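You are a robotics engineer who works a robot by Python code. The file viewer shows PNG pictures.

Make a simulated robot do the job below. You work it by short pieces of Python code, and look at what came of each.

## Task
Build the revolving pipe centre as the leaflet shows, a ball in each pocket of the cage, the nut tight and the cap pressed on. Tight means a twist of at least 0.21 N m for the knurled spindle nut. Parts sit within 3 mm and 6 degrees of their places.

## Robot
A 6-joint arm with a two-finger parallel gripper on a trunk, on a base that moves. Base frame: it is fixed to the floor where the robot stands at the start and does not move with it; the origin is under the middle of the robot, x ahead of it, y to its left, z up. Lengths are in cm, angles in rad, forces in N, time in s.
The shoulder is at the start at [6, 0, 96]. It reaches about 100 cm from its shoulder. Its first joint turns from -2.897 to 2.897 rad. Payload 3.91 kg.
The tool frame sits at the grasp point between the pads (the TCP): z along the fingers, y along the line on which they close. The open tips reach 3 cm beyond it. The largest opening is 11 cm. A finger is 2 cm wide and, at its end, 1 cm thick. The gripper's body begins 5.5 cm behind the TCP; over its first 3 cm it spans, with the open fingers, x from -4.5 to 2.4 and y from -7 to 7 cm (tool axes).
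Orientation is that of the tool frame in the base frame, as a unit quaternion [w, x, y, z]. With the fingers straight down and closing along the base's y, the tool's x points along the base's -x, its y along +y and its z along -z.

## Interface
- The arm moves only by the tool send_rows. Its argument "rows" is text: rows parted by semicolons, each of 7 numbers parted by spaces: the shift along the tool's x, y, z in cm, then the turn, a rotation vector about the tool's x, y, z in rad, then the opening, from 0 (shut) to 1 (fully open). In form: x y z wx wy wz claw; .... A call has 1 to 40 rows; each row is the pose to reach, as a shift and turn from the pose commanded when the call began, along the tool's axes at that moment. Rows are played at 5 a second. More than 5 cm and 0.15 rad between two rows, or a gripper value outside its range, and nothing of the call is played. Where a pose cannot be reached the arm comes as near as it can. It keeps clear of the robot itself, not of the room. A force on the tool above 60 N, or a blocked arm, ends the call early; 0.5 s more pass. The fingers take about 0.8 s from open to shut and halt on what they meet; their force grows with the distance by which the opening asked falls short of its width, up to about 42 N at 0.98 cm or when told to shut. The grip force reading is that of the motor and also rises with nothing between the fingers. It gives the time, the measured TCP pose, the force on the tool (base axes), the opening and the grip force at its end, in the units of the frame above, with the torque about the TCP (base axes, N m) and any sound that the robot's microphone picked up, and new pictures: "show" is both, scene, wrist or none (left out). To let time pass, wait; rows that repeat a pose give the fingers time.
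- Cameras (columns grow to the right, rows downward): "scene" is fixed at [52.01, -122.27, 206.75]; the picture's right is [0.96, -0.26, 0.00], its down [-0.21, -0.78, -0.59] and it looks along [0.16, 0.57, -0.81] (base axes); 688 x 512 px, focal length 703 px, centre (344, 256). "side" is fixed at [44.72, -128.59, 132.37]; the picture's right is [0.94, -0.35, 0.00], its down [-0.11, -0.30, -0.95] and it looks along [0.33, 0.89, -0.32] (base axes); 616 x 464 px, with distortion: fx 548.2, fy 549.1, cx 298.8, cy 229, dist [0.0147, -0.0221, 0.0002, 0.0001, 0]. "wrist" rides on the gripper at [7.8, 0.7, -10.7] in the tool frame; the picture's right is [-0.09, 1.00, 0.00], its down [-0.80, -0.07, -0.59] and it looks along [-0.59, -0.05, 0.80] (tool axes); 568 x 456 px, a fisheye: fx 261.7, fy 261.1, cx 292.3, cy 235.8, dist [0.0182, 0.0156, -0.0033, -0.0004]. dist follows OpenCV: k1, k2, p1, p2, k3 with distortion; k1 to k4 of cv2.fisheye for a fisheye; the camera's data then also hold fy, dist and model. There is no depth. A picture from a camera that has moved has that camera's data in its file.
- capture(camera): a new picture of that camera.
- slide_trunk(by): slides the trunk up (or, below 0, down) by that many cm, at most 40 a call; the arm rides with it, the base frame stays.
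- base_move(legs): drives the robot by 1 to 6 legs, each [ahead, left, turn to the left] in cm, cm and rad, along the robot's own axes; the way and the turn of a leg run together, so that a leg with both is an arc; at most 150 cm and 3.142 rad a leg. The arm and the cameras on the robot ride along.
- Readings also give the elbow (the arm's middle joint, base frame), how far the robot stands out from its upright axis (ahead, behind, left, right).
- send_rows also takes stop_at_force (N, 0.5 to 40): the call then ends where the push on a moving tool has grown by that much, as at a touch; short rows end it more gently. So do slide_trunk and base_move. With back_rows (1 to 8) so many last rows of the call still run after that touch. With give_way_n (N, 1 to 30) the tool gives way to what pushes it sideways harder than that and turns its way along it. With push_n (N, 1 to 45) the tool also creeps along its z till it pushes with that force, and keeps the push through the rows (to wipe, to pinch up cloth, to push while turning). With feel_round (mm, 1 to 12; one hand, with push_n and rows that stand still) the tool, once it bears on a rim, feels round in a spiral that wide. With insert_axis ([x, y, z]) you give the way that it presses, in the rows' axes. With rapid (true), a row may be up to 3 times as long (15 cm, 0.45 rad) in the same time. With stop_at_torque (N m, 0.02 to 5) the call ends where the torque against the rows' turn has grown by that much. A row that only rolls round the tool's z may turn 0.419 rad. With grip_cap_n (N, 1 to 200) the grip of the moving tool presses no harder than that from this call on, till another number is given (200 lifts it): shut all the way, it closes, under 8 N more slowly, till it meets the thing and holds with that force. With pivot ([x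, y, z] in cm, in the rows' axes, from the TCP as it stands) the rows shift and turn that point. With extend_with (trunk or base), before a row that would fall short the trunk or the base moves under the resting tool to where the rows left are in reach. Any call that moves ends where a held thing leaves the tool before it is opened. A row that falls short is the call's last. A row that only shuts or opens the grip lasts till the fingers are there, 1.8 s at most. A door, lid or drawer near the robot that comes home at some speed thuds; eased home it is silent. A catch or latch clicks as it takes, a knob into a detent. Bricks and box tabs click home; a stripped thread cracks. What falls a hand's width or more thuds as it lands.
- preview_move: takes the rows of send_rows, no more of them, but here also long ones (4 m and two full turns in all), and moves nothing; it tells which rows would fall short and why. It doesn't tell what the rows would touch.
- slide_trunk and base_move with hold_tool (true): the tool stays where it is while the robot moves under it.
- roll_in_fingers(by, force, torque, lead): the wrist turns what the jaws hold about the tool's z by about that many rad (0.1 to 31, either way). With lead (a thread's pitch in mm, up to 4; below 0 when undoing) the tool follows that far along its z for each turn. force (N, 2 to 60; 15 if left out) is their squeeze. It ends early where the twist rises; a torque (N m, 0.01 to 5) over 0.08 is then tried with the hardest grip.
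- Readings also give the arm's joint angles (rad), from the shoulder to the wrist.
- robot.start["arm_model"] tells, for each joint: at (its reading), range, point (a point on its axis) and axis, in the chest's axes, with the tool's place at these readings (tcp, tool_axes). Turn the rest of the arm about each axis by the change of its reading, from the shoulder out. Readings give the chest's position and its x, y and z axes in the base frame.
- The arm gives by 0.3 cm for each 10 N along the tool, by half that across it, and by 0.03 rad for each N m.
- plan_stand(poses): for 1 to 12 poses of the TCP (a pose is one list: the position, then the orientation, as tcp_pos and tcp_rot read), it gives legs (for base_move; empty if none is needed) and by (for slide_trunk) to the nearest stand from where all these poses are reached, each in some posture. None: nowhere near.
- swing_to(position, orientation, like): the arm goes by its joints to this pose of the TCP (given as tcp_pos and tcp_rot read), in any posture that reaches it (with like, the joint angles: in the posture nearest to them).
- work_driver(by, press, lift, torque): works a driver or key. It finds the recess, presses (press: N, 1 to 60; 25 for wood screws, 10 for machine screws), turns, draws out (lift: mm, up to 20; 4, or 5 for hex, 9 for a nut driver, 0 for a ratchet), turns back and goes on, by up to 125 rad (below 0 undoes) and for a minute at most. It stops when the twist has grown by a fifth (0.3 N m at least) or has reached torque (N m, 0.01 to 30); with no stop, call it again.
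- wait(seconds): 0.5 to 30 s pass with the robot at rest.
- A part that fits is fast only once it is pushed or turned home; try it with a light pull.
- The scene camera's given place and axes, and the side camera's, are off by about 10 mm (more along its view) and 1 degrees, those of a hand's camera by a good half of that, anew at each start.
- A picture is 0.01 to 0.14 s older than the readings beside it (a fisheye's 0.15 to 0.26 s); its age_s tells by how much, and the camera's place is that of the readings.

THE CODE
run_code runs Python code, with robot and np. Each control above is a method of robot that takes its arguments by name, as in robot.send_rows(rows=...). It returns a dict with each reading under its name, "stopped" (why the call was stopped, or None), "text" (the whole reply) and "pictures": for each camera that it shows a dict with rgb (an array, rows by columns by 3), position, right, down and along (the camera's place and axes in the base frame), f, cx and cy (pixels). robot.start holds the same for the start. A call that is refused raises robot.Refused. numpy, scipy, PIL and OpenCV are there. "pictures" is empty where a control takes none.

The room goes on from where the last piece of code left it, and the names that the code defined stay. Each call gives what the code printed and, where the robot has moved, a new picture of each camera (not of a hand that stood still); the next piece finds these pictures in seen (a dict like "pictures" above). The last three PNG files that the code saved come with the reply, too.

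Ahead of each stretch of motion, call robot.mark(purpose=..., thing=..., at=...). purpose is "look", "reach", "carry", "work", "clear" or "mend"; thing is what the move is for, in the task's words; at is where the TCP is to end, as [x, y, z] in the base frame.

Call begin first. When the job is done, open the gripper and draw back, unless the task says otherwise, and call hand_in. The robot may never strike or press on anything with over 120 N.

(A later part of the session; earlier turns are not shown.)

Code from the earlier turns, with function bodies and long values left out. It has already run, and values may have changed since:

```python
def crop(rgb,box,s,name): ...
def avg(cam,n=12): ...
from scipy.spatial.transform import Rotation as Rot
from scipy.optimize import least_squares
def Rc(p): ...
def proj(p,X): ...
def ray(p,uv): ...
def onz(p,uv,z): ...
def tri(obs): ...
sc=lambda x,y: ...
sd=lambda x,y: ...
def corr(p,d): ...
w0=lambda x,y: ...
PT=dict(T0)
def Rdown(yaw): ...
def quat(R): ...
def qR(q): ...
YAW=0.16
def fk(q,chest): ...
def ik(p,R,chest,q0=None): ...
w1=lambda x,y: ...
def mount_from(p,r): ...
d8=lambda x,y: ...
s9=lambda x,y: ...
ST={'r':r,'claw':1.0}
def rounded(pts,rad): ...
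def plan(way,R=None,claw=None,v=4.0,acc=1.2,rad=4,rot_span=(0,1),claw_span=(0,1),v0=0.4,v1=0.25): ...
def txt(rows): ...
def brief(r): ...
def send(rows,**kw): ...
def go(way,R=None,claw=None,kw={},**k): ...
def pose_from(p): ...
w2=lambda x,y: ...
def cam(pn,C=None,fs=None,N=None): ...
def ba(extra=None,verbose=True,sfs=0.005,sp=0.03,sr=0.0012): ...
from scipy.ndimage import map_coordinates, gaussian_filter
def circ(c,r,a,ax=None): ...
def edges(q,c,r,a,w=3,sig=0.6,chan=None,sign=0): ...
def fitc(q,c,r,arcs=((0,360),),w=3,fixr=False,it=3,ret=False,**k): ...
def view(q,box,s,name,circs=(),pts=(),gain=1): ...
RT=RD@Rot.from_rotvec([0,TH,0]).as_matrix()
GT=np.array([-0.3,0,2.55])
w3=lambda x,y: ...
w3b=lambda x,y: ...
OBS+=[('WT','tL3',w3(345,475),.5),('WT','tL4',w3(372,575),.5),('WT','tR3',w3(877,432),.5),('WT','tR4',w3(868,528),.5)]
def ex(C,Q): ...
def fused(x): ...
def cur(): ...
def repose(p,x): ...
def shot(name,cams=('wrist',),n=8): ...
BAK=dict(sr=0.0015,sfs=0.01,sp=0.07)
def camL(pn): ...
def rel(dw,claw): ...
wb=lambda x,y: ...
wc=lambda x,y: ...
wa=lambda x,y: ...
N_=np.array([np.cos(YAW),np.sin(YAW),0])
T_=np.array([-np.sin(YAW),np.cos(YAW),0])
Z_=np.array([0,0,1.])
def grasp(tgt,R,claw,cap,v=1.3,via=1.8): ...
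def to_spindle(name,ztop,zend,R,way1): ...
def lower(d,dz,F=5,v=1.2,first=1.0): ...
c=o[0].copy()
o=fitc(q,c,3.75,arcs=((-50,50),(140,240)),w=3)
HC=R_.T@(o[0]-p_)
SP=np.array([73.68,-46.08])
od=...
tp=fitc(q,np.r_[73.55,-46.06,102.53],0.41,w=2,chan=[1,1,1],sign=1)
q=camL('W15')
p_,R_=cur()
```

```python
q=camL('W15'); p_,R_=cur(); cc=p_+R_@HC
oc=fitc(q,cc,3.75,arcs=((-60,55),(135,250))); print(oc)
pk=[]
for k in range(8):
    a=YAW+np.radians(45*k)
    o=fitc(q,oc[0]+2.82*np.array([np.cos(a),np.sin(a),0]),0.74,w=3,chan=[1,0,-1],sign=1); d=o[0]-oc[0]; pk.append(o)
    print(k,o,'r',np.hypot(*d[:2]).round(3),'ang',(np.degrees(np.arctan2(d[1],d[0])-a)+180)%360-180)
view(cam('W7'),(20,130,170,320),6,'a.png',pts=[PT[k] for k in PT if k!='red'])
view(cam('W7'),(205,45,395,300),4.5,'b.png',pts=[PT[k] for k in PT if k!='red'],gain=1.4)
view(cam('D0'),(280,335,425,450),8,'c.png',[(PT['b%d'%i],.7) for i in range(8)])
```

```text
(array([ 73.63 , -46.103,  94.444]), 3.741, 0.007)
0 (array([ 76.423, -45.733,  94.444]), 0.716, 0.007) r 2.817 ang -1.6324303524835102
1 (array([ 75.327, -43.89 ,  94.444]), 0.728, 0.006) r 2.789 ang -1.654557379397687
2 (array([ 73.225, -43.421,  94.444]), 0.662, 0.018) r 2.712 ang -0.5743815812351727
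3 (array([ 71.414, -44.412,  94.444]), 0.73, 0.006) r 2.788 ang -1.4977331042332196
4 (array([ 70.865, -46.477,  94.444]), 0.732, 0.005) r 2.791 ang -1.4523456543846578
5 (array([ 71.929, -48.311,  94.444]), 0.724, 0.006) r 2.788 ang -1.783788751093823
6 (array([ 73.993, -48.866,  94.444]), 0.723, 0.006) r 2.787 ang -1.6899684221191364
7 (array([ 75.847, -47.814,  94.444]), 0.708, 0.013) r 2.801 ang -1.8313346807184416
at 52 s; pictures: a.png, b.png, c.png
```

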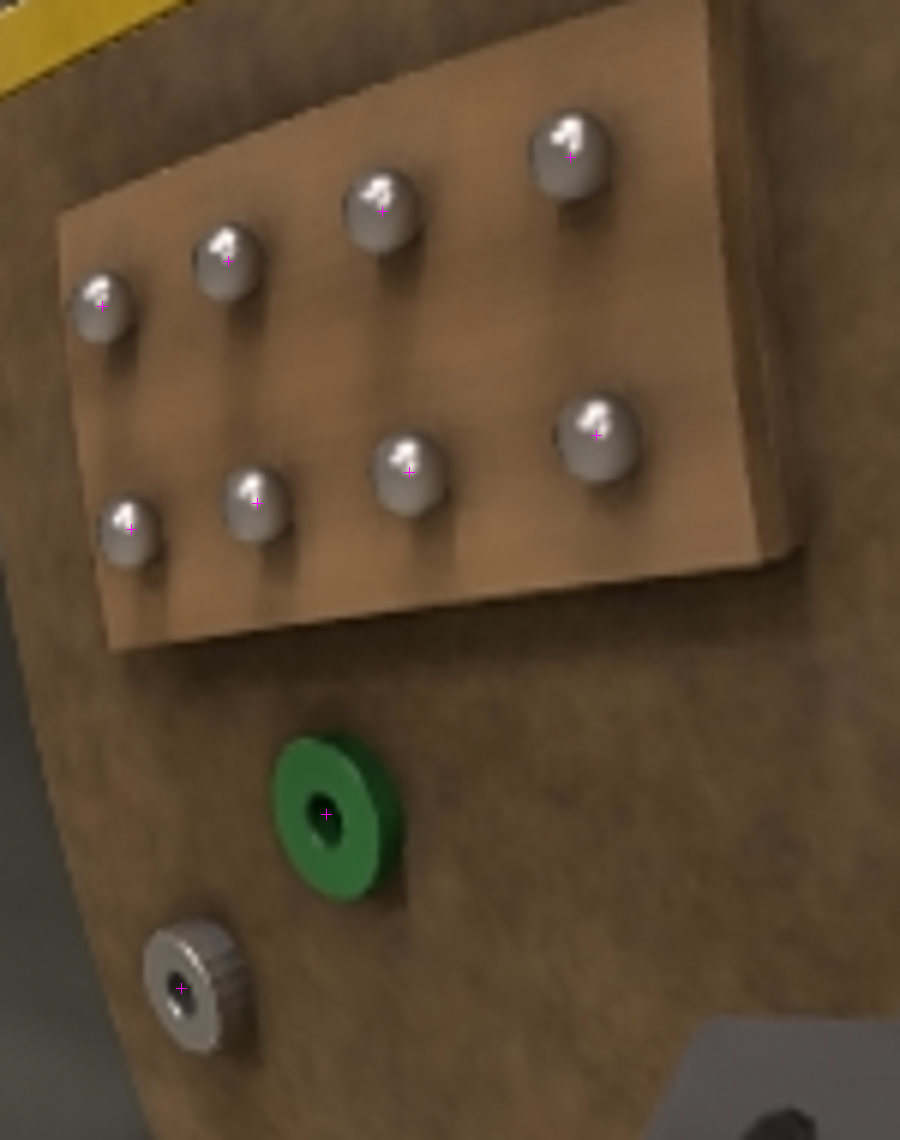

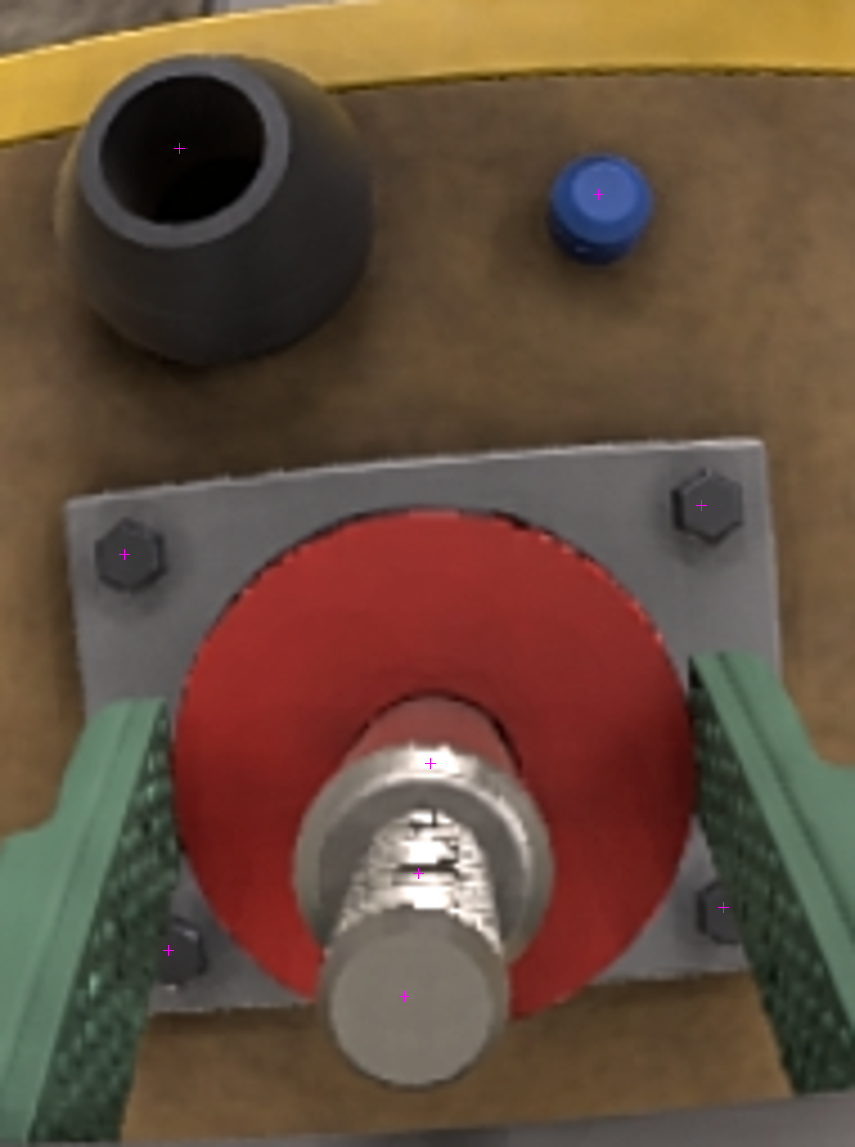

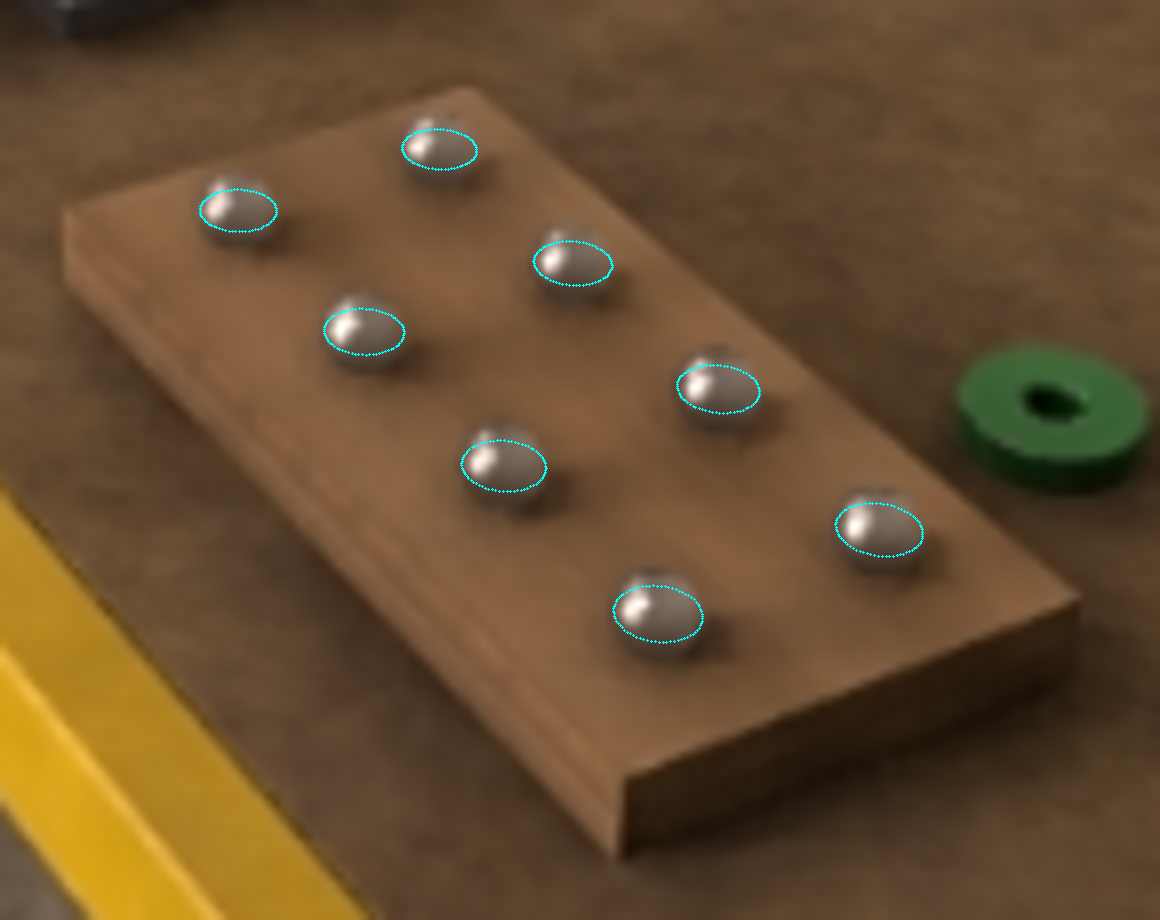

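```python
a7=lambda x,y:np.array([20+x/6-.5,130+y/6-.5]); b7=lambda x,y:np.array([205+x/4.5-.5,45+y/4.5-.5]); c0=lambda x,y:np.array([280+x/8-.5,335+y/8-.5])
for k,uv in dict(b0=a7(571,156),b1=a7(598,438),b2=a7(382,211),b3=a7(410,474),b4=a7(228,262),b5=a7(257,505),b6=a7(102,308),b7=a7(129,532),green=a7(326,819),nut=a7(181,992),
   cone=b7(184,150),cap=b7(603,192),bolt0=b7(708,506),bolt1=b7(130,555),tip=b7(413,1008),blkA=a7(57,215),blkB=a7(111,652),blkC=a7(759,561)).items():
    OBS.append(('W7',k,uv,.4))
OBS+=[('D0','blkA',c0(624,780),.5),('D0','blkB',c0(1079,598),.5),('D0','blkC',c0(469,86),.5),('D0','blkD',c0(64,212),.5),('W6','blkA',wb(42,355),.5),('W6','blkB',wb(72,614),.5),('W6','blkC',wb(530,555),.5),('W6','blkD',wb(497,243),.5),
      ('W1','blkA',w1(56,384),.6),('W1','blkB',w1(117,539),.6),('W1','blkC',w1(446,464),.6),('W1','blkD',w1(409,290),.6),('S0','blkA',sc(521,1047),.6),('S0','blkB',sc(678,972),.6),('S0','blkC',sc(522,696),.6),('S0','blkD',sc(374,762),.6)]
_ex=ex
def ex2(C,Q):
    z=np.array([Q['blk'+k][2] for k in 'ABCD']); return _ex(C,Q)+list((z-z.mean())/.03)
ba(ex2,**BAK)
for k in PT: print(k,PT[k])
for pn in('W7','W11','W15'): print(pn,fitc(cam(pn),PT['tip'],0.41,w=3))
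```

```text
cost 67.20586165135359 n 437 fs [-0.003 -0.001  0.   ] fg [-0.024  0.091 -0.066]
scene [ 0.617 -0.302 -0.407] [ 0.426 -0.228  0.55 ]
side [-0.216  0.143 -0.143] [-0.182 -0.429 -0.189]
wrist [-0.429 -0.277  0.108] [-0.255 -0.267  0.32 ]
S0 rms 0.27  [('blkD', array([-0.2, -1.3]))]
D0 rms 0.2  []
W0 rms 0.35 [ 0.14 -0.12  0.07 -0.3  -0.27  0.89] []
W1 rms 0.46 [-0.19  0.38  0.02  4.18  2.04 -0.05] [('blkA', array([-0.7,  1.9])), ('blkC', array([ 0.2, -1.3]))]
WT rms 0.42  [('tL4', array([-0.1, -1.1])), ('tR4', array([0.2, 1.1]))]
D1 rms 0.87  []
W2 rms 0.27 [ 0.06 -0.    0.08 -0.52 -0.85 -0.12] []
W3 rms 0.22 [-0.01  0.01  0.01 -0.11  0.23  1.05] []
S3 rms 0.08  []
D3 rms 0.18  []
W6 rms 0.23 [ 0.04 -0.14 -0.04 -1.02 -1.14  0.72] []
W7 rms 0.12 [-0.02 -0.03 -0.06 -0.37 -0.27 -0.22] []
red [ 64.832 -17.219  88.239]
race1 [ 74.462 -15.083  88.225]
race2 [ 76.296 -24.133  88.226]
cage [ 65.682 -27.266  88.47 ]
tip [ 73.685 -46.154 102.544]
cap [ 63.54  -43.938  87.442]
cone [ 64.146 -50.907  89.949]
bushA [ 95.416 -59.364  87.871]
bushB [104.827 -20.173  87.871]
green [ 81.846 -71.919  86.738]
nut [ 86.61  -77.895  87.135]
b0 [ 69.743 -63.468  88.109]
b1 [ 74.063 -62.788  88.109]
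b2 [ 70.438 -67.815  88.115]
b3 [ 74.792 -67.109  88.113]
b4 [ 71.152 -72.175  88.11 ]
b5 [ 75.504 -71.433  88.114]
b6 [ 71.871 -76.529  88.108]
b7 [ 76.206 -75.812  88.112]
bolt0 [ 69.142 -41.686  87.327]
bolt1 [ 70.808 -51.919  87.317]
bolt2 [ 78.122 -50.768  87.323]
flange [ 73.687 -46.149  91.923]
shoulder [ 73.697 -46.147  99.38 ]
bolt3 [ 76.41  -40.514  87.324]
trayA [ 59.552 -12.566  86.77 ]
trayB [ 62.797 -32.275  86.769]
blkA [ 69.936 -79.232  87.522]
blkB [ 78.822 -77.784  87.538]
blkC [ 75.906 -60.052  87.529]
blkD [ 67.004 -61.545  87.515]
W7 (array([ 73.703, -46.164, 102.544]), 0.405, 0.002)
W11 (array([ 73.725, -46.15 , 102.544]), 0.407, 0.003)
W15 (array([ 73.694, -46.129, 102.544]), 0.409, 0.005)
at 52 s; pictures: none, as the robot has not moved
```

```python
SP=np.array([73.66,-46.12]); SP3=np.r_[SP,0]
def nt(n,t,z): return SP3+n*N_+t*T_+z*Z_
TIP=2.95
def RV(psi): return Rdown(YAW+np.radians(psi))
def poses_of(rows):
    p0,R0=cur(); P_=[(p0,R0,ST['claw'])]+[(p0+R0@np.array(r_[:3]),R0@Rot.from_rotvec(r_[3:6]).as_matrix(),r_[6]) for r_ in rows]; out=[]
    for a,b in zip(P_[:-1],P_[1:]):
        rv=Rot.from_matrix(a[1].T@b[1]).as_rotvec()
        for u in np.linspace(0,1,6)[1:]: out.append((a[0]+(b[0]-a[0])*u,a[1]@Rot.from_rotvec(rv*u).as_matrix(),a[2]+(b[2]-a[2])*u))
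    return out
AX=np.array([[*SP,z,r_] for z0,z1,r_ in((92,99.4,1.0),(99.4,102.55,.5)) for z in np.linspace(z0,z1,16)])
def clearance(rows,wmin=0):
    "least distance of fingers, body and camera from the spindle along the rows"
    best=(99,None)
    for i,(p,R,c) in enumerate(poses_of(rows)):
        w=max(c*11,wmin)/2; L=(AX[:,:3]-p)@R
        B={'f+':([-1,w,1],[1,w+1.1,3]),'f-':([-1,-w-1.1,1],[1,-w,3]),'F+':([-1.1,w,-5.5],[1.1,w+1.7,1]),'F-':([-1.1,-w-1.7,-5.5],[1.1,-w,1]),'body':([-4.5,-7,-14],[2.4,7,-5.5]),'cam':([5,-2,-14],[10.5,3,-8.5])}
        up=R.T@Z_
        for k,(lo,hi) in B.items():
            d=L-np.clip(L,lo,hi); dz=np.abs(d@up); dr=np.sqrt(np.maximum((d*d).sum(1)-dz**2,0))
            m=np.where(dz>0.05,np.hypot(np.maximum(dr-AX[:,3],0),dz),dr-AX[:,3]).min()
            if m<best[0]: best=(round(float(m),2),k,i//5)
    return best
p_,R_=cur()
robot.mark(purpose='clear',thing='cage',at=list(p_+4*N_+3*Z_))
send([[0,0,0,0,0,0,0.80]])
b=PT['b0']; robot.mark(purpose='reach',thing='ball 1',at=list(b+[0,0,TIP-.33]))
p_,R_=cur()
rows=plan([p_+4.6*N_+3*Z_,nt(4.2,-9,99.5),b+[0,0,TIP+5],b+[0,0,TIP+2.0]],RV(40),claw=0.28,rad=[2.5,5,3],rot_span=(.15,.95),claw_span=(.35,.9))
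print(len(rows),clearance(rows))
if clearance(rows)[0]>0.3:
    send(rows)
    W16,D16=shot('16',('wrist','side')); q=camL('W16')
    view(q,(190,120,410,300),5,'a.png',pts=[PT[k] for k in PT if k!='red'])
    view(cam('D16'),(245,215,345,325),10,'b.png',gain=1.3)
```

```text
t 52.3 pos [74.68, -45.94, 96.53] rot [-0.038  0.458  0.153] F [0.5, 0.2, -0.5] T [-0.03, 0.01, -0.02] w 8.84 gf 0.1 stop None
    ['mean force: [0.31, -0.83, -0.89]', "joints allow a turn about the tool's z of: [2.967, -2.793]"]
13 (0.94, 'body', 0)
t 55.4 pos [69.65, -63.5, 92.9] rot [0.002 0.002 0.86 ] F [-0.1, 1.0, 0.3] T [0.0, 0.02, 0.01] w 3.25 gf 0.0 stop None
    ["joints allow a turn about the tool's z of: [4.189, -1.745]"]
at 55 s; pictures: scene, wrist, side, a.png, b.png
```

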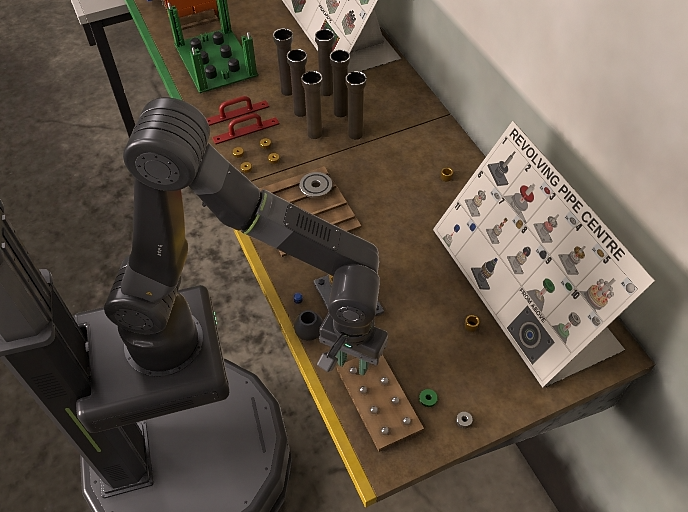

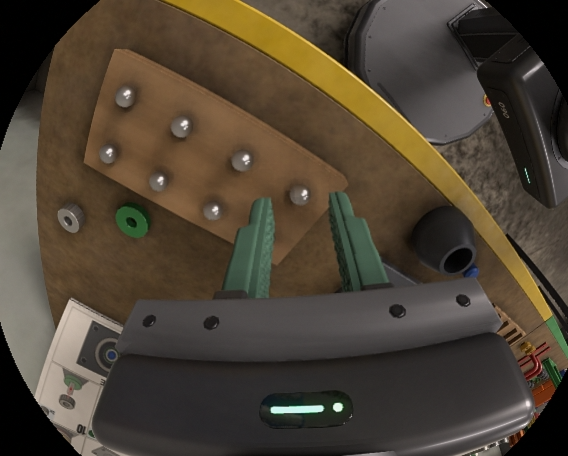

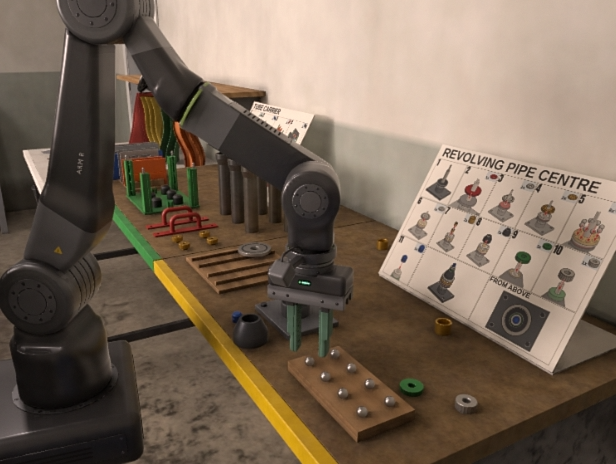

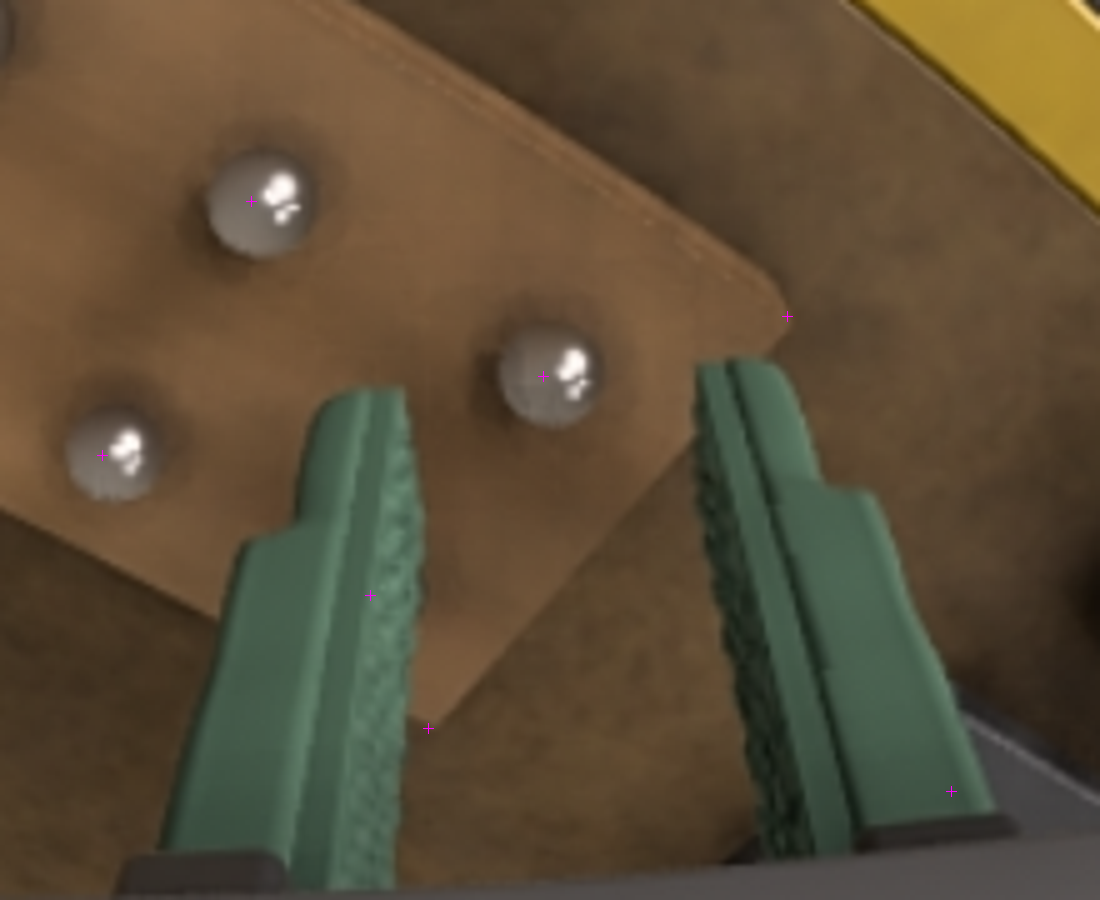

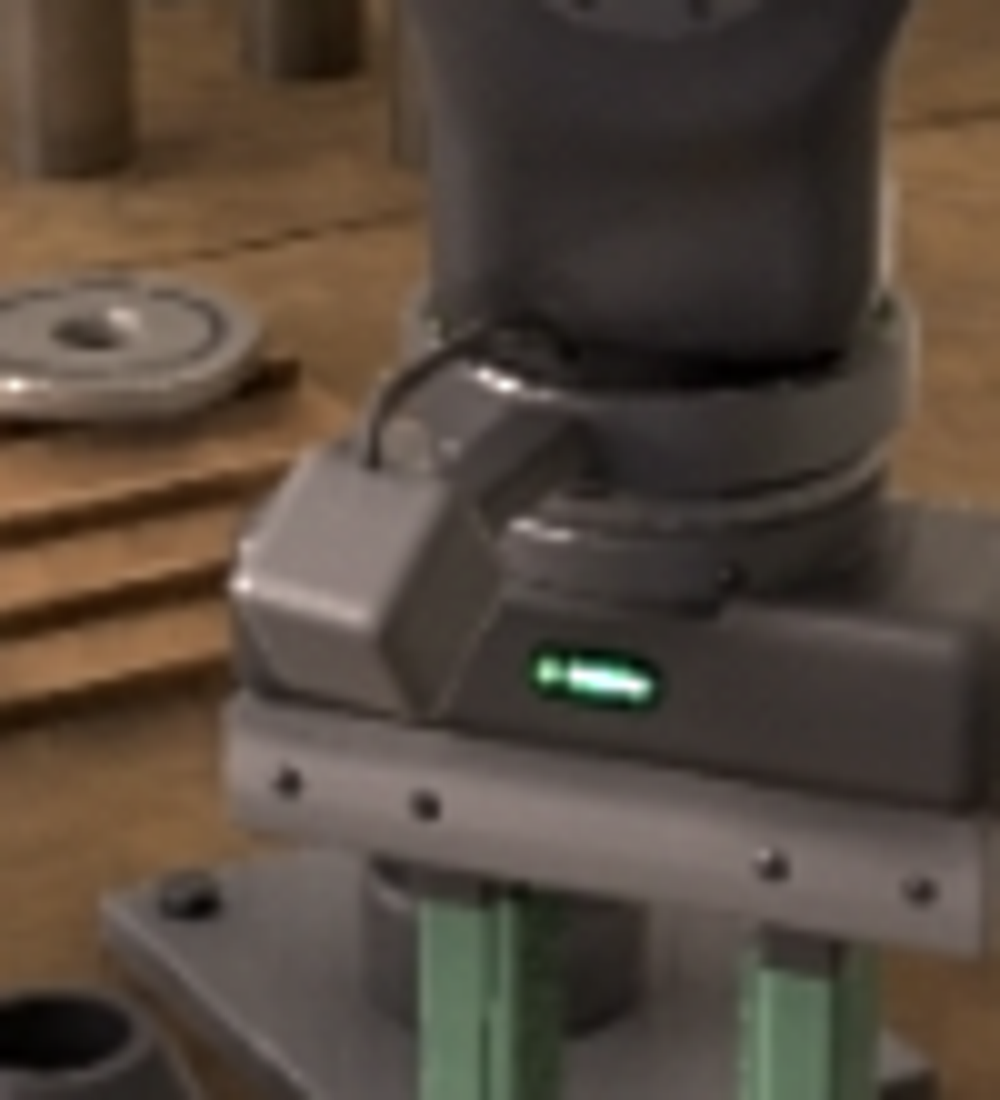

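```python
def ballfit(q,c,r=0.7,w=3,arcs=((0,360),),chan=(1,0,-1),free=False):
    "returns the pixel of the ball's centre (and apparent radius in cm at the given distance)"
    c=np.array(c,float); rgb=q['rgb'].astype(float); im=gaussian_filter((rgb@np.array(chan,float))/(rgb.sum(2)+30),0.6)
    a=np.radians(np.concatenate([np.arange(x,y,8.) for x,y in arcs])); D=np.linalg.norm(c-q['position']); d=(c-q['position'])/D
    for it in range(3):
        e1=q['right']-d*(q['right']@d); e1/=np.linalg.norm(e1); e2=np.cross(d,e1)
        u=proj(q,q['position']+D*d+r*(np.cos(a)[:,None]*e1+np.sin(a)[:,None]*e2)); u0=proj(q,[q['position']+D*d]); n=u-u0; n/=np.linalg.norm(n,axis=1,keepdims=True)
        ww=w if it==0 else 1.8; s=np.arange(-ww,ww+.01,.1); pts=u[:,None]+s[None,:,None]*n[:,None]
        g=np.gradient(map_coordinates(im,[pts[...,1],pts[...,0]],order=3),axis=1); i=g.argmax(1); ok=(i>0)&(i<len(s)-1); E=ray(q,pts[np.arange(len(a)),i][ok])
        X=np.stack([E@e1,E@e2],1)*D
        S=least_squares(lambda x:np.linalg.norm(X-x[:2],axis=1)-(x[2] if free else r),[0,0,r],loss='cauchy',f_scale=.02)
        d=d+(S.x[0]*e1+S.x[1]*e2)/D; d/=np.linalg.norm(d); r=S.x[2] if free else r
    return proj(q,[q['position']+D*d])[0],round(float(r),3),round(float(np.median(abs(S.fun))),3),int(ok.sum())
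q=cam('W16')
for k in ['b0','b2','b3','b4','b5','b6','b7']:
    f=ballfit(q,PT[k],free=True); print(k,f,f[0]-proj(q,[PT[k]])[0]); OBS.append(('W16',k,f[0],.3))
for k,r0 in (('green',.5),('nut',.5)):
    o=fitc(q,PT[k],r0,w=2.5); print(k,o)
for pn in('W15','W11'):
    qq=cam(pn)
    for i in range(8):
        f=ballfit(qq,PT['b%d'%i],w=2.5); OBS.append((pn,'b%d'%i,f[0],.4))
    OBS.append((pn,'tip',proj(qq,[fitc(qq,PT['tip'],0.41,w=3)[0]])[0],.4))
ba(ex2,**BAK)
for i in range(8): print(PT['b%d'%i])
print(PT['blkA'],PT['tip'])
q=camL('W16'); f=ballfit(q,PT['b0']); print(onz(q,f[0],PT['b0'][2]),cur()[0])
```

```text
b0 (array([299.092, 194.774]), 0.661, 0.019, 45) [0.607 0.174]
b2 (array([241.37 , 160.658]), 0.652, 0.009, 45) [1.297 1.037]
b3 (array([212.335, 210.661]), 0.673, 0.013, 41) [1.949 0.341]
b4 (array([180.888, 126.632]), 0.655, 0.009, 42) [2.025 1.47 ]
b5 (array([157.881, 181.217]), 0.661, 0.011, 39) [1.711 0.183]
b6 (array([124.871,  96.474]), 0.672, 0.008, 38) [2.774 1.374]
b7 (array([105.706, 152.222]), 0.515, 0.015, 37) [ 0.385 -0.484]
green (array([ 81.67 , -71.802,  86.738]), 0.52, 0.012)
nut (array([ 86.374, -77.652,  87.135]), 0.5, 0.014)
cost 92.07264853330867 n 505 fs [-0.003 -0.001  0.002] fg [-0.021  0.101 -0.061]
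scene [ 0.67  -0.334 -0.238] [ 0.42  -0.252  0.572]
side [-0.212  0.117 -0.031] [-0.195 -0.433 -0.143]
wrist [-0.441 -0.28   0.045] [-0.266 -0.228  0.307]
S0 rms 0.28  [('blkD', array([-0.2, -1.3]))]
D0 rms 0.21  []
W0 rms 0.35 [ 0.15 -0.14  0.08 -0.3  -0.29  0.73] []
W1 rms 0.48 [-0.19  0.39  0.    4.76  2.29 -0.17] [('blkA', array([-0.6,  1.8])), ('blkC', array([ 0.1, -1.3]))]
WT rms 0.43  [('tL4', array([-0.1, -1.1])), ('tR4', array([0.2, 1.1]))]
D1 rms 0.9  []
W2 rms 0.28 [ 0.06  0.01  0.08 -0.26 -0.67 -0.32] []
W3 rms 0.22 [-0.01  0.01  0.01 -0.4   0.14  0.78] []
S3 rms 0.09  []
D3 rms 0.22  []
W6 rms 0.25 [ 0.04 -0.13 -0.05 -0.89 -0.85  0.38] []
W7 rms 0.16 [-0.01 -0.01 -0.07 -0.26 -0.08 -0.83] []
W16 rms 0.14 [-0.01 -0.04  0.06 -0.31 -0.    0.4 ] []
W15 rms 0.41 [ 0.01 -0.   -0.03  0.66 -0.    0.37] [('b6', array([ 1.2, -0.1]))]
W11 rms 0.36 [-0.02  0.01 -0.01 -0.62 -0.87  0.94] [('b2', array([ 0.8, -0.4]))]
[ 69.732 -63.432  88.092]
[ 74.064 -62.749  88.107]
[ 70.455 -67.768  88.131]
[ 74.763 -67.034  88.116]
[ 71.166 -72.082  88.097]
[ 75.484 -71.375  88.1  ]
[ 71.872 -76.414  88.101]
[ 76.204 -75.854  88.123]
[ 69.94  -79.158  87.511] [ 73.691 -46.141 102.56 ]
[[ 69.659 -63.405  88.092]] [ 69.683 -63.431  92.897]
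at 55 s; pictures: none, as the robot has not moved
```

```python
DB=0.35
bc=onz(q,f[0],88.1)[0]
grasp(bc+[0,0,TIP-DB-0.03],RV(40),0.24,12,v=0.9)
W17,D17=shot('17',('wrist','side')); q=camL('W17'); p_,R_=cur()
f=ballfit(q,bc,r=.66,arcs=((40,140),(220,320))); bw=onz(q,f[0],88.1)[0]; print(f,bw,R_.T@(bw-p_))
view(q,(250,170,350,260),10,'a.png',pts=[bw])
view(cam('D17'),(280,325,345,385),14,'b.png',gain=1.3,pts=[bw,p_+R_@[1,-.65,TIP],p_+R_@[1,.65,TIP]])
```

```text
t 58.0 pos [69.58, -63.44, 90.63] rot [0.002 0.    0.86 ] F [-2.6, -0.1, 0.1] T [-0.04, 0.04, -0.01] w 1.29 gf 7.3 stop None
    ['mean force: [-1.84, -0.67, 1.15]', "joints allow a turn about the tool's z of: [4.189, -1.745]"]
(array([300.829, 212.165]), 0.66, 0.01, 13) [ 69.673 -63.41   88.1  ] [-0.032  0.027  2.615]
at 58 s; pictures: scene, wrist, side, a.png, b.png
```

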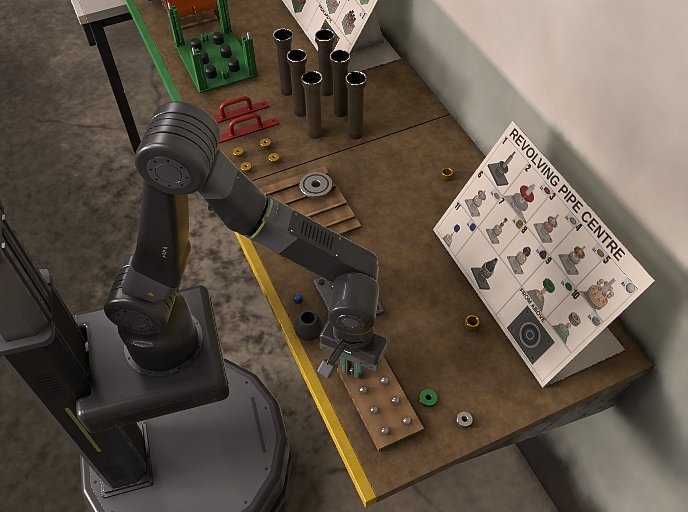

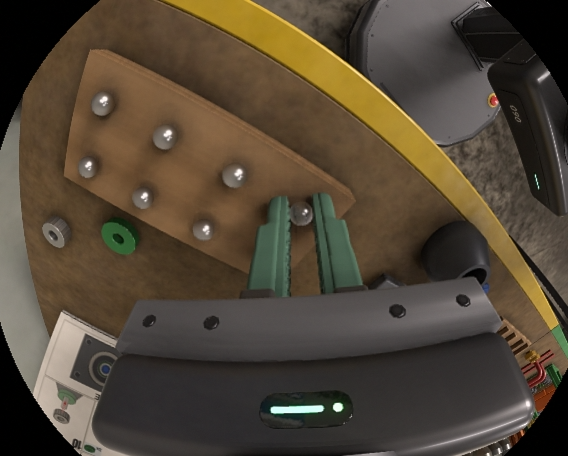

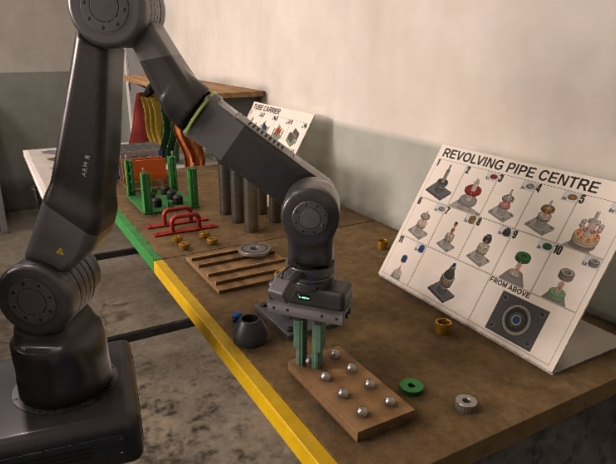

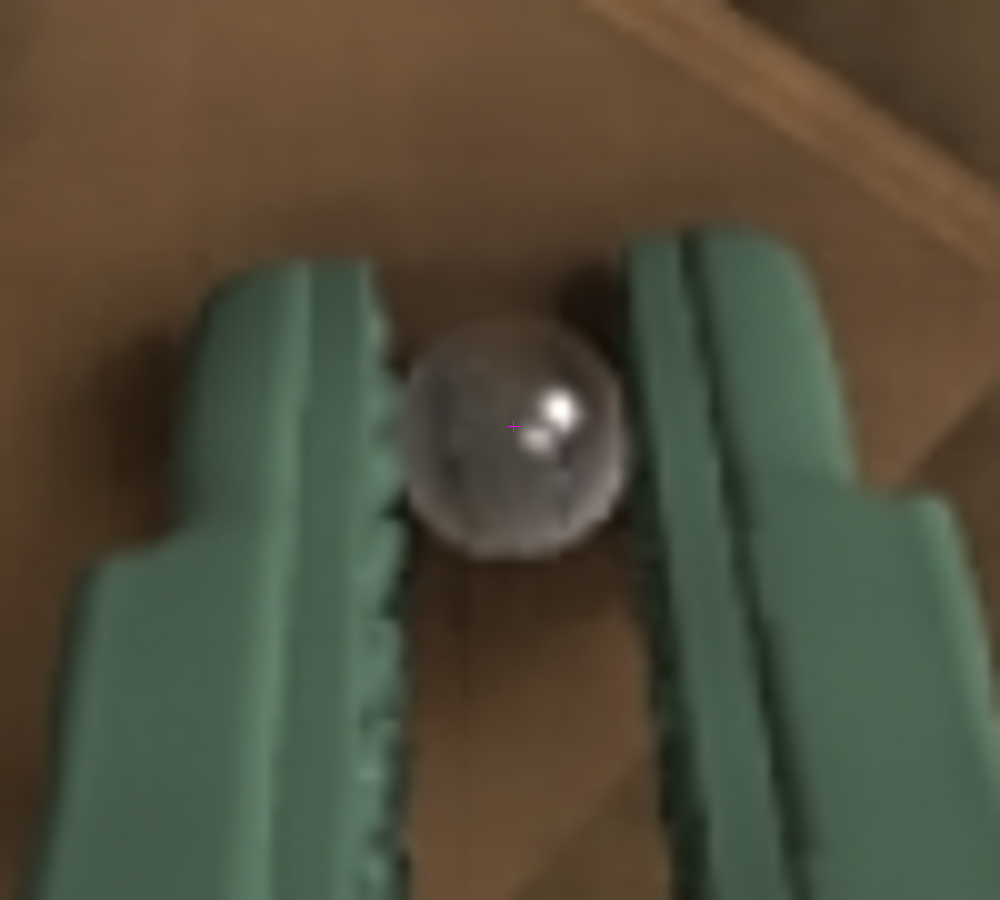

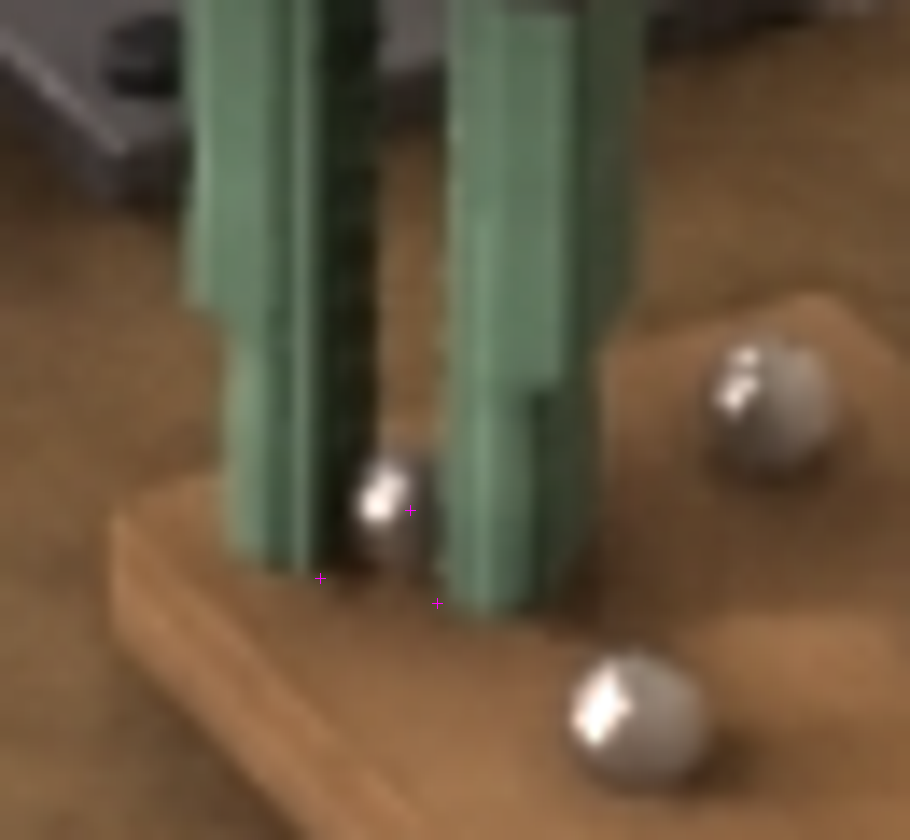

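```python
PA=YAW-np.radians(1.65); ZC=94.40; ZREL=94.92
def pocket(k,c=None,pa=None):
    a=(PA if pa is None else pa)+np.radians(45*k); c=SP if c is None else c
    return np.array([c[0]+2.79*np.cos(a),c[1]+2.79*np.sin(a),ZC])
def carry_ball(name,k,psi,vias,dry=False):
    R=RV(psi); end=pocket(k); end[2]=ZREL+TIP; end[:2]-=(R@HC)[:2]
    p_,_=cur()
    way=[p_+[0,0,6.5]]+[nt(n,t,z+TIP) for n,t,z in vias]+[end+[0,0,1.3],end]
    rows=plan(way,R,rad=[6]+[3]*len(vias)+[1.2],v=3.6,acc=0.9,v1=0.15,rot_span=(.1,.8))
    cl=clearance(rows,1.3); print('rows',len(rows),'clear',cl)
    if dry or cl[0]<0.45: return None
    robot.mark(purpose='carry',thing=name,at=list(end)); return send(rows)
def see_cage(name,arcs=None):
    W=shot(name); q=camL('W'+name); p_,R_=cur()
    cs=[]
    for k in range(8):
        try:
            o=fitc(q,pocket(k),0.725,w=3,chan=[1,0,-1],sign=1,fixr=True); cs.append(o); print(k,(o[0]-pocket(k))[:2],o[2],end=' | ')
        except Exception as e: cs.append(None)
    print()
    view(q,(215,150,385,300),6.5,'a.png',[(pocket(k),.725) for k in range(8)]+[(np.r_[SP,ZC],3.74)],pts=[p_+R_@HC],gain=1.4)
    return q,cs
HC=np.array([-0.07,0,2.6])
carry_ball('ball 1',5,40,[(-3.5,-6,97.2)])
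q,cs=see_cage('18'); D18=shot('18',('side',))
view(cam('D18'),(255,235,335,315),12,'b.png',gain=1.3)
```

```text
rows 10 clear (0.82, 'F+', 9)
t 60.3 pos [71.91, -48.38, 97.9] rot [0.002 0.    0.86 ] F [-0.7, -0.7, -0.6] T [0.0, 0.0, -0.03] w 1.29 gf 7.6 stop None
    ["joints allow a turn about the tool's z of: [3.84, -2.094]"]
0 [-0.046 -0.101] 0.06 | 1 [ 0.111 -0.052] 0.106 | 2 [0.284 0.016] 0.056 | 3 [-0.192 -0.275] 0.031 | 4 [-0.051  0.213] 0.022 | 5 [ 0.164 -0.115] 0.044 | 6 [ 0.003 -0.01 ] 0.052 | 7 [ 0.033 -0.012] 0.041 |
at 60 s; pictures: scene, wrist, side, a.png, b.png
```

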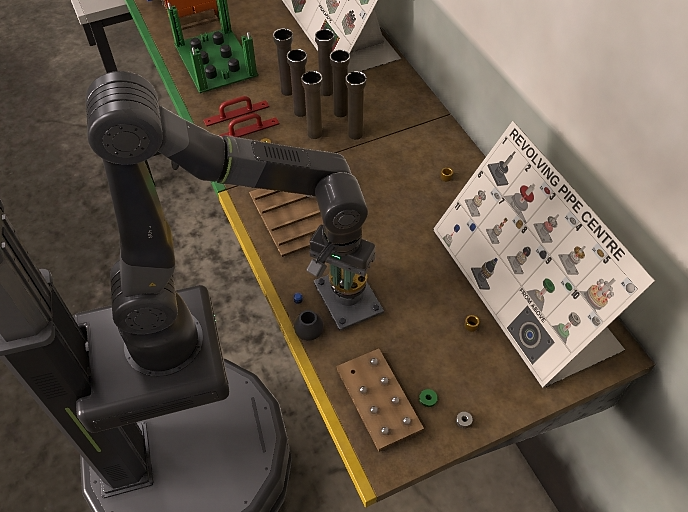

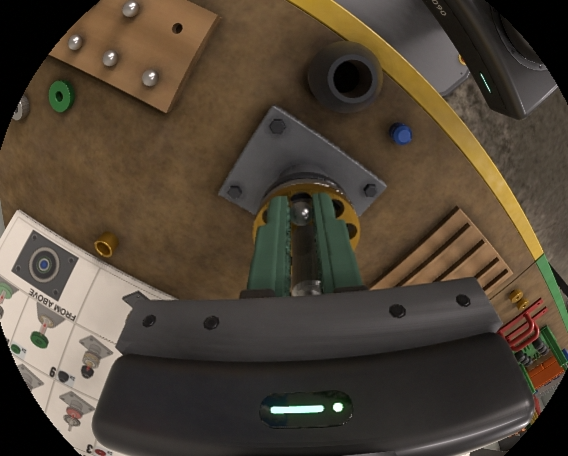

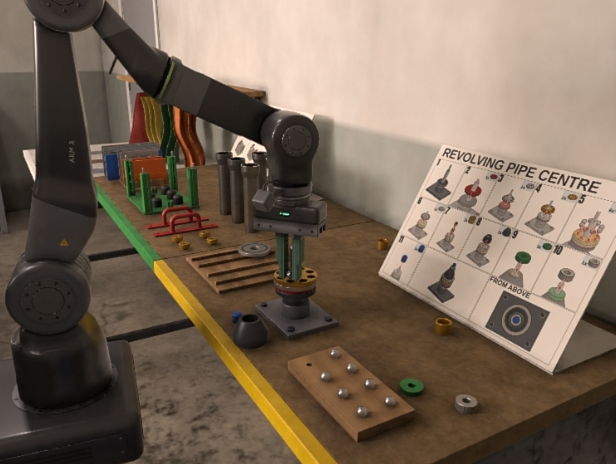

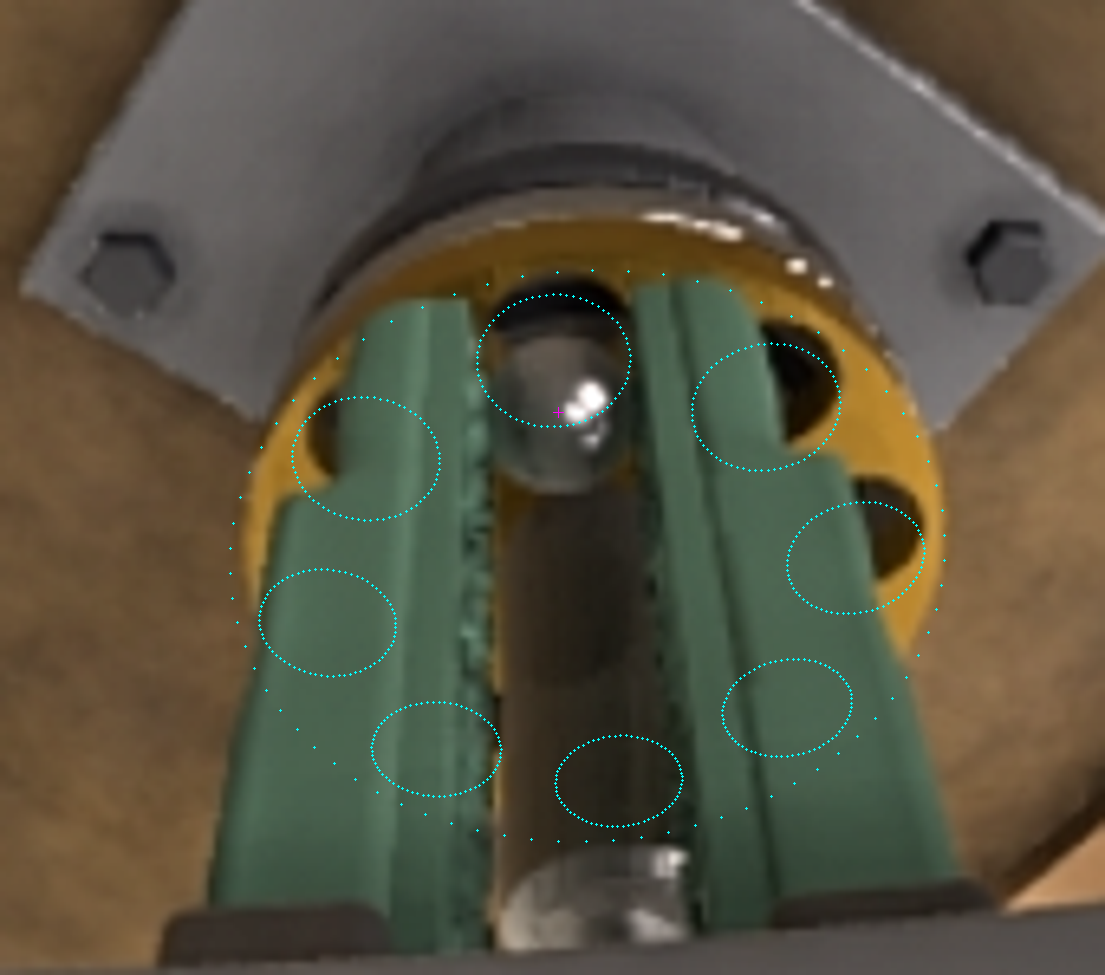

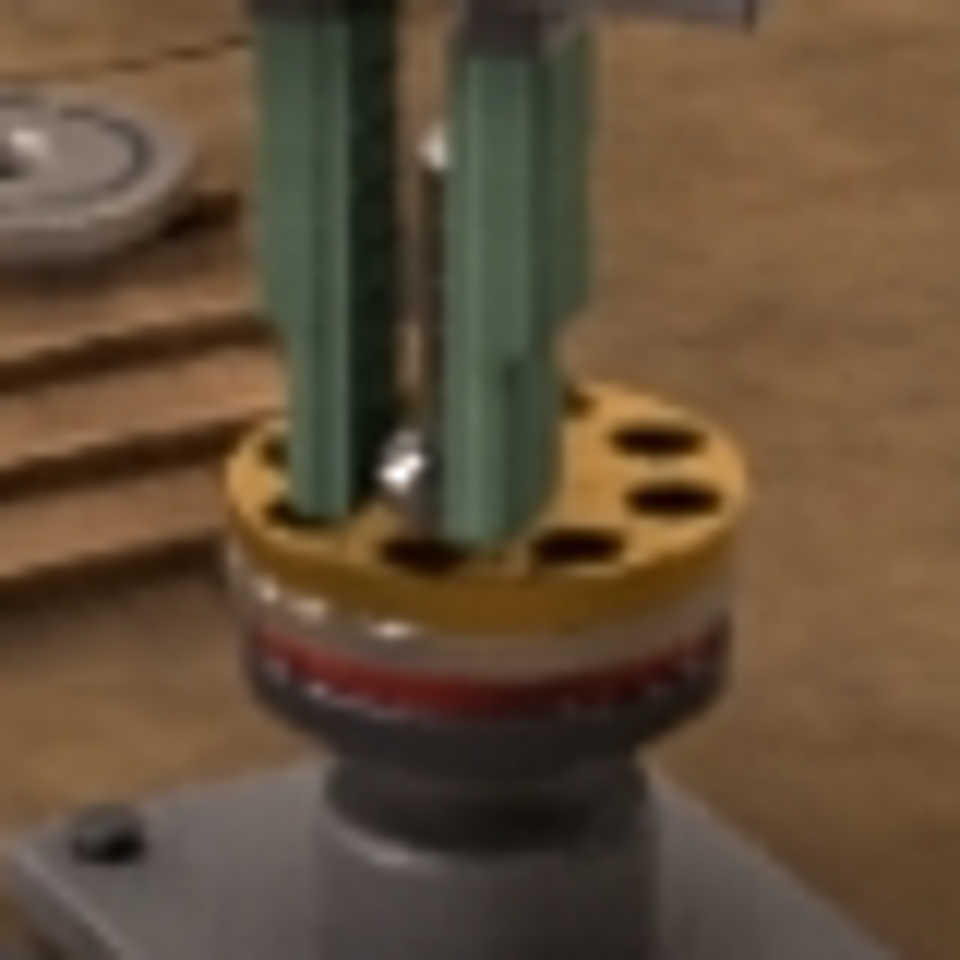

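```python
def brass(rgb):
    r_,g_,b_=[rgb[...,i] for i in range(3)]; return (r_>1.12*g_)&(b_<0.52*g_)&(r_>70)
def green(rgb): return rgb[...,1]>1.12*rgb[...,0]
def cagefit(q,z,c=None,pa=None,ks=range(8),freez=False,w=4,fixpa=False):
    x=np.r_[SP if c is None else c,PA if pa is None else pa,z]; im=np.stack([gaussian_filter(q['rgb'][...,k].astype(float),.5) for k in range(3)],-1)
    samp=lambda P_:np.stack([map_coordinates(im[...,k],[P_[...,1],P_[...,0]],order=3,mode='nearest') for k in range(3)],-1)
    a=np.radians(np.arange(0,360,6.))
    for it in range(4):
        E=[];K=[]
        for k in ks:
            c_=pocket(k,x[:2],x[2]); c_[2]=x[3]; u=proj(q,circ(c_,.725,a)); t=proj(q,circ(c_,.725,a+1e-3))-u; n=np.stack([t[:,1],-t[:,0]],1); n/=np.linalg.norm(n,axis=1,keepdims=True); n*=np.sign(((u-proj(q,[c_]))*n).sum(1))[:,None]
            ww=w if it<2 else 1.6; s=np.arange(-ww,ww+.01,.1); P_=u[:,None]+s[None,:,None]*n[:,None]; g=np.gradient(samp(P_)[...,0],axis=1)*10; i=g.argmax(1); e=P_[np.arange(len(a)),i]
            o_=samp(e+1.5*n); i_=samp(e-1.5*n); ok=(i>0)&(i<len(s)-1)&brass(o_)&~green(i_)&(i_[:,0]<.6*o_[:,0])&(g.max(1)>12)
            E+=list(e[ok]); K+=[k]*ok.sum()
        E=np.array(E); K=np.array(K)
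        def f(y):
            X=onz(q,E,y[3])[:,:2]; C=np.array([pocket(k,y[:2],y[2])[:2] for k in range(8)])[K]
            return np.r_[np.linalg.norm(X-C,axis=1)-.725,(y[3]-z)*(0.01 if freez else 10),(y[2]-(PA if pa is None else pa))*(10 if fixpa else 1)]
        S=least_squares(f,x,loss='cauchy',f_scale=.03); x=S.x
    return x,np.bincount(K,minlength=8),round(float(np.median(abs(S.fun))),3)
for z in (94.1,94.25,94.4):
    x,n,e=cagefit(cam('D18'),z,w=1.5); print('side',z,x[:2],np.degrees(x[2]-YAW).round(1),n,e)
    x,n,e=cagefit(q,z); print('wrist',z,x[:2],np.degrees(x[2]-YAW).round(1),n,e)
p_,R_=cur(); print('ball',p_+R_@HC,'pocket',pocket(5))
qq=cam('W18'); 
view(q,(200,90,420,220),5,'a.png',pts=[PT[k] for k in PT if k!='red'],gain=1.5)
view(cam('D18'),(255,255,335,315),14,'b.png',[(np.r_[73.69,-46.14,z],3.74) for z in(94.25,93.3)],gain=1.3)
```

```text
side 94.1 [ 73.865 -45.788] -0.9 [ 4  0  0  0 21 25 16  8] 0.029
wrist 94.1 [ 73.554 -46.136] -1.1 [ 0  0  0 28 25  0 18  0] 0.014
side 94.25 [ 73.751 -46.099] -0.9 [ 3  0  0  0 21 25 16  8] 0.027
wrist 94.25 [ 73.504 -46.286] -2.0 [ 0  0  0 27 25  0  5  2] 0.016
side 94.4 [ 73.643 -46.414] -0.8 [ 4  0  0  0 21 25 16  7] 0.028
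wrist 94.4 [ 73.469 -46.369] -1.6 [ 0  0  0 27 24  0  1  3] 0.016
ball [ 71.947 -48.323  95.302] pocket [ 71.962 -48.334  94.4  ]
at 60 s; pictures: a.png, b.png
```

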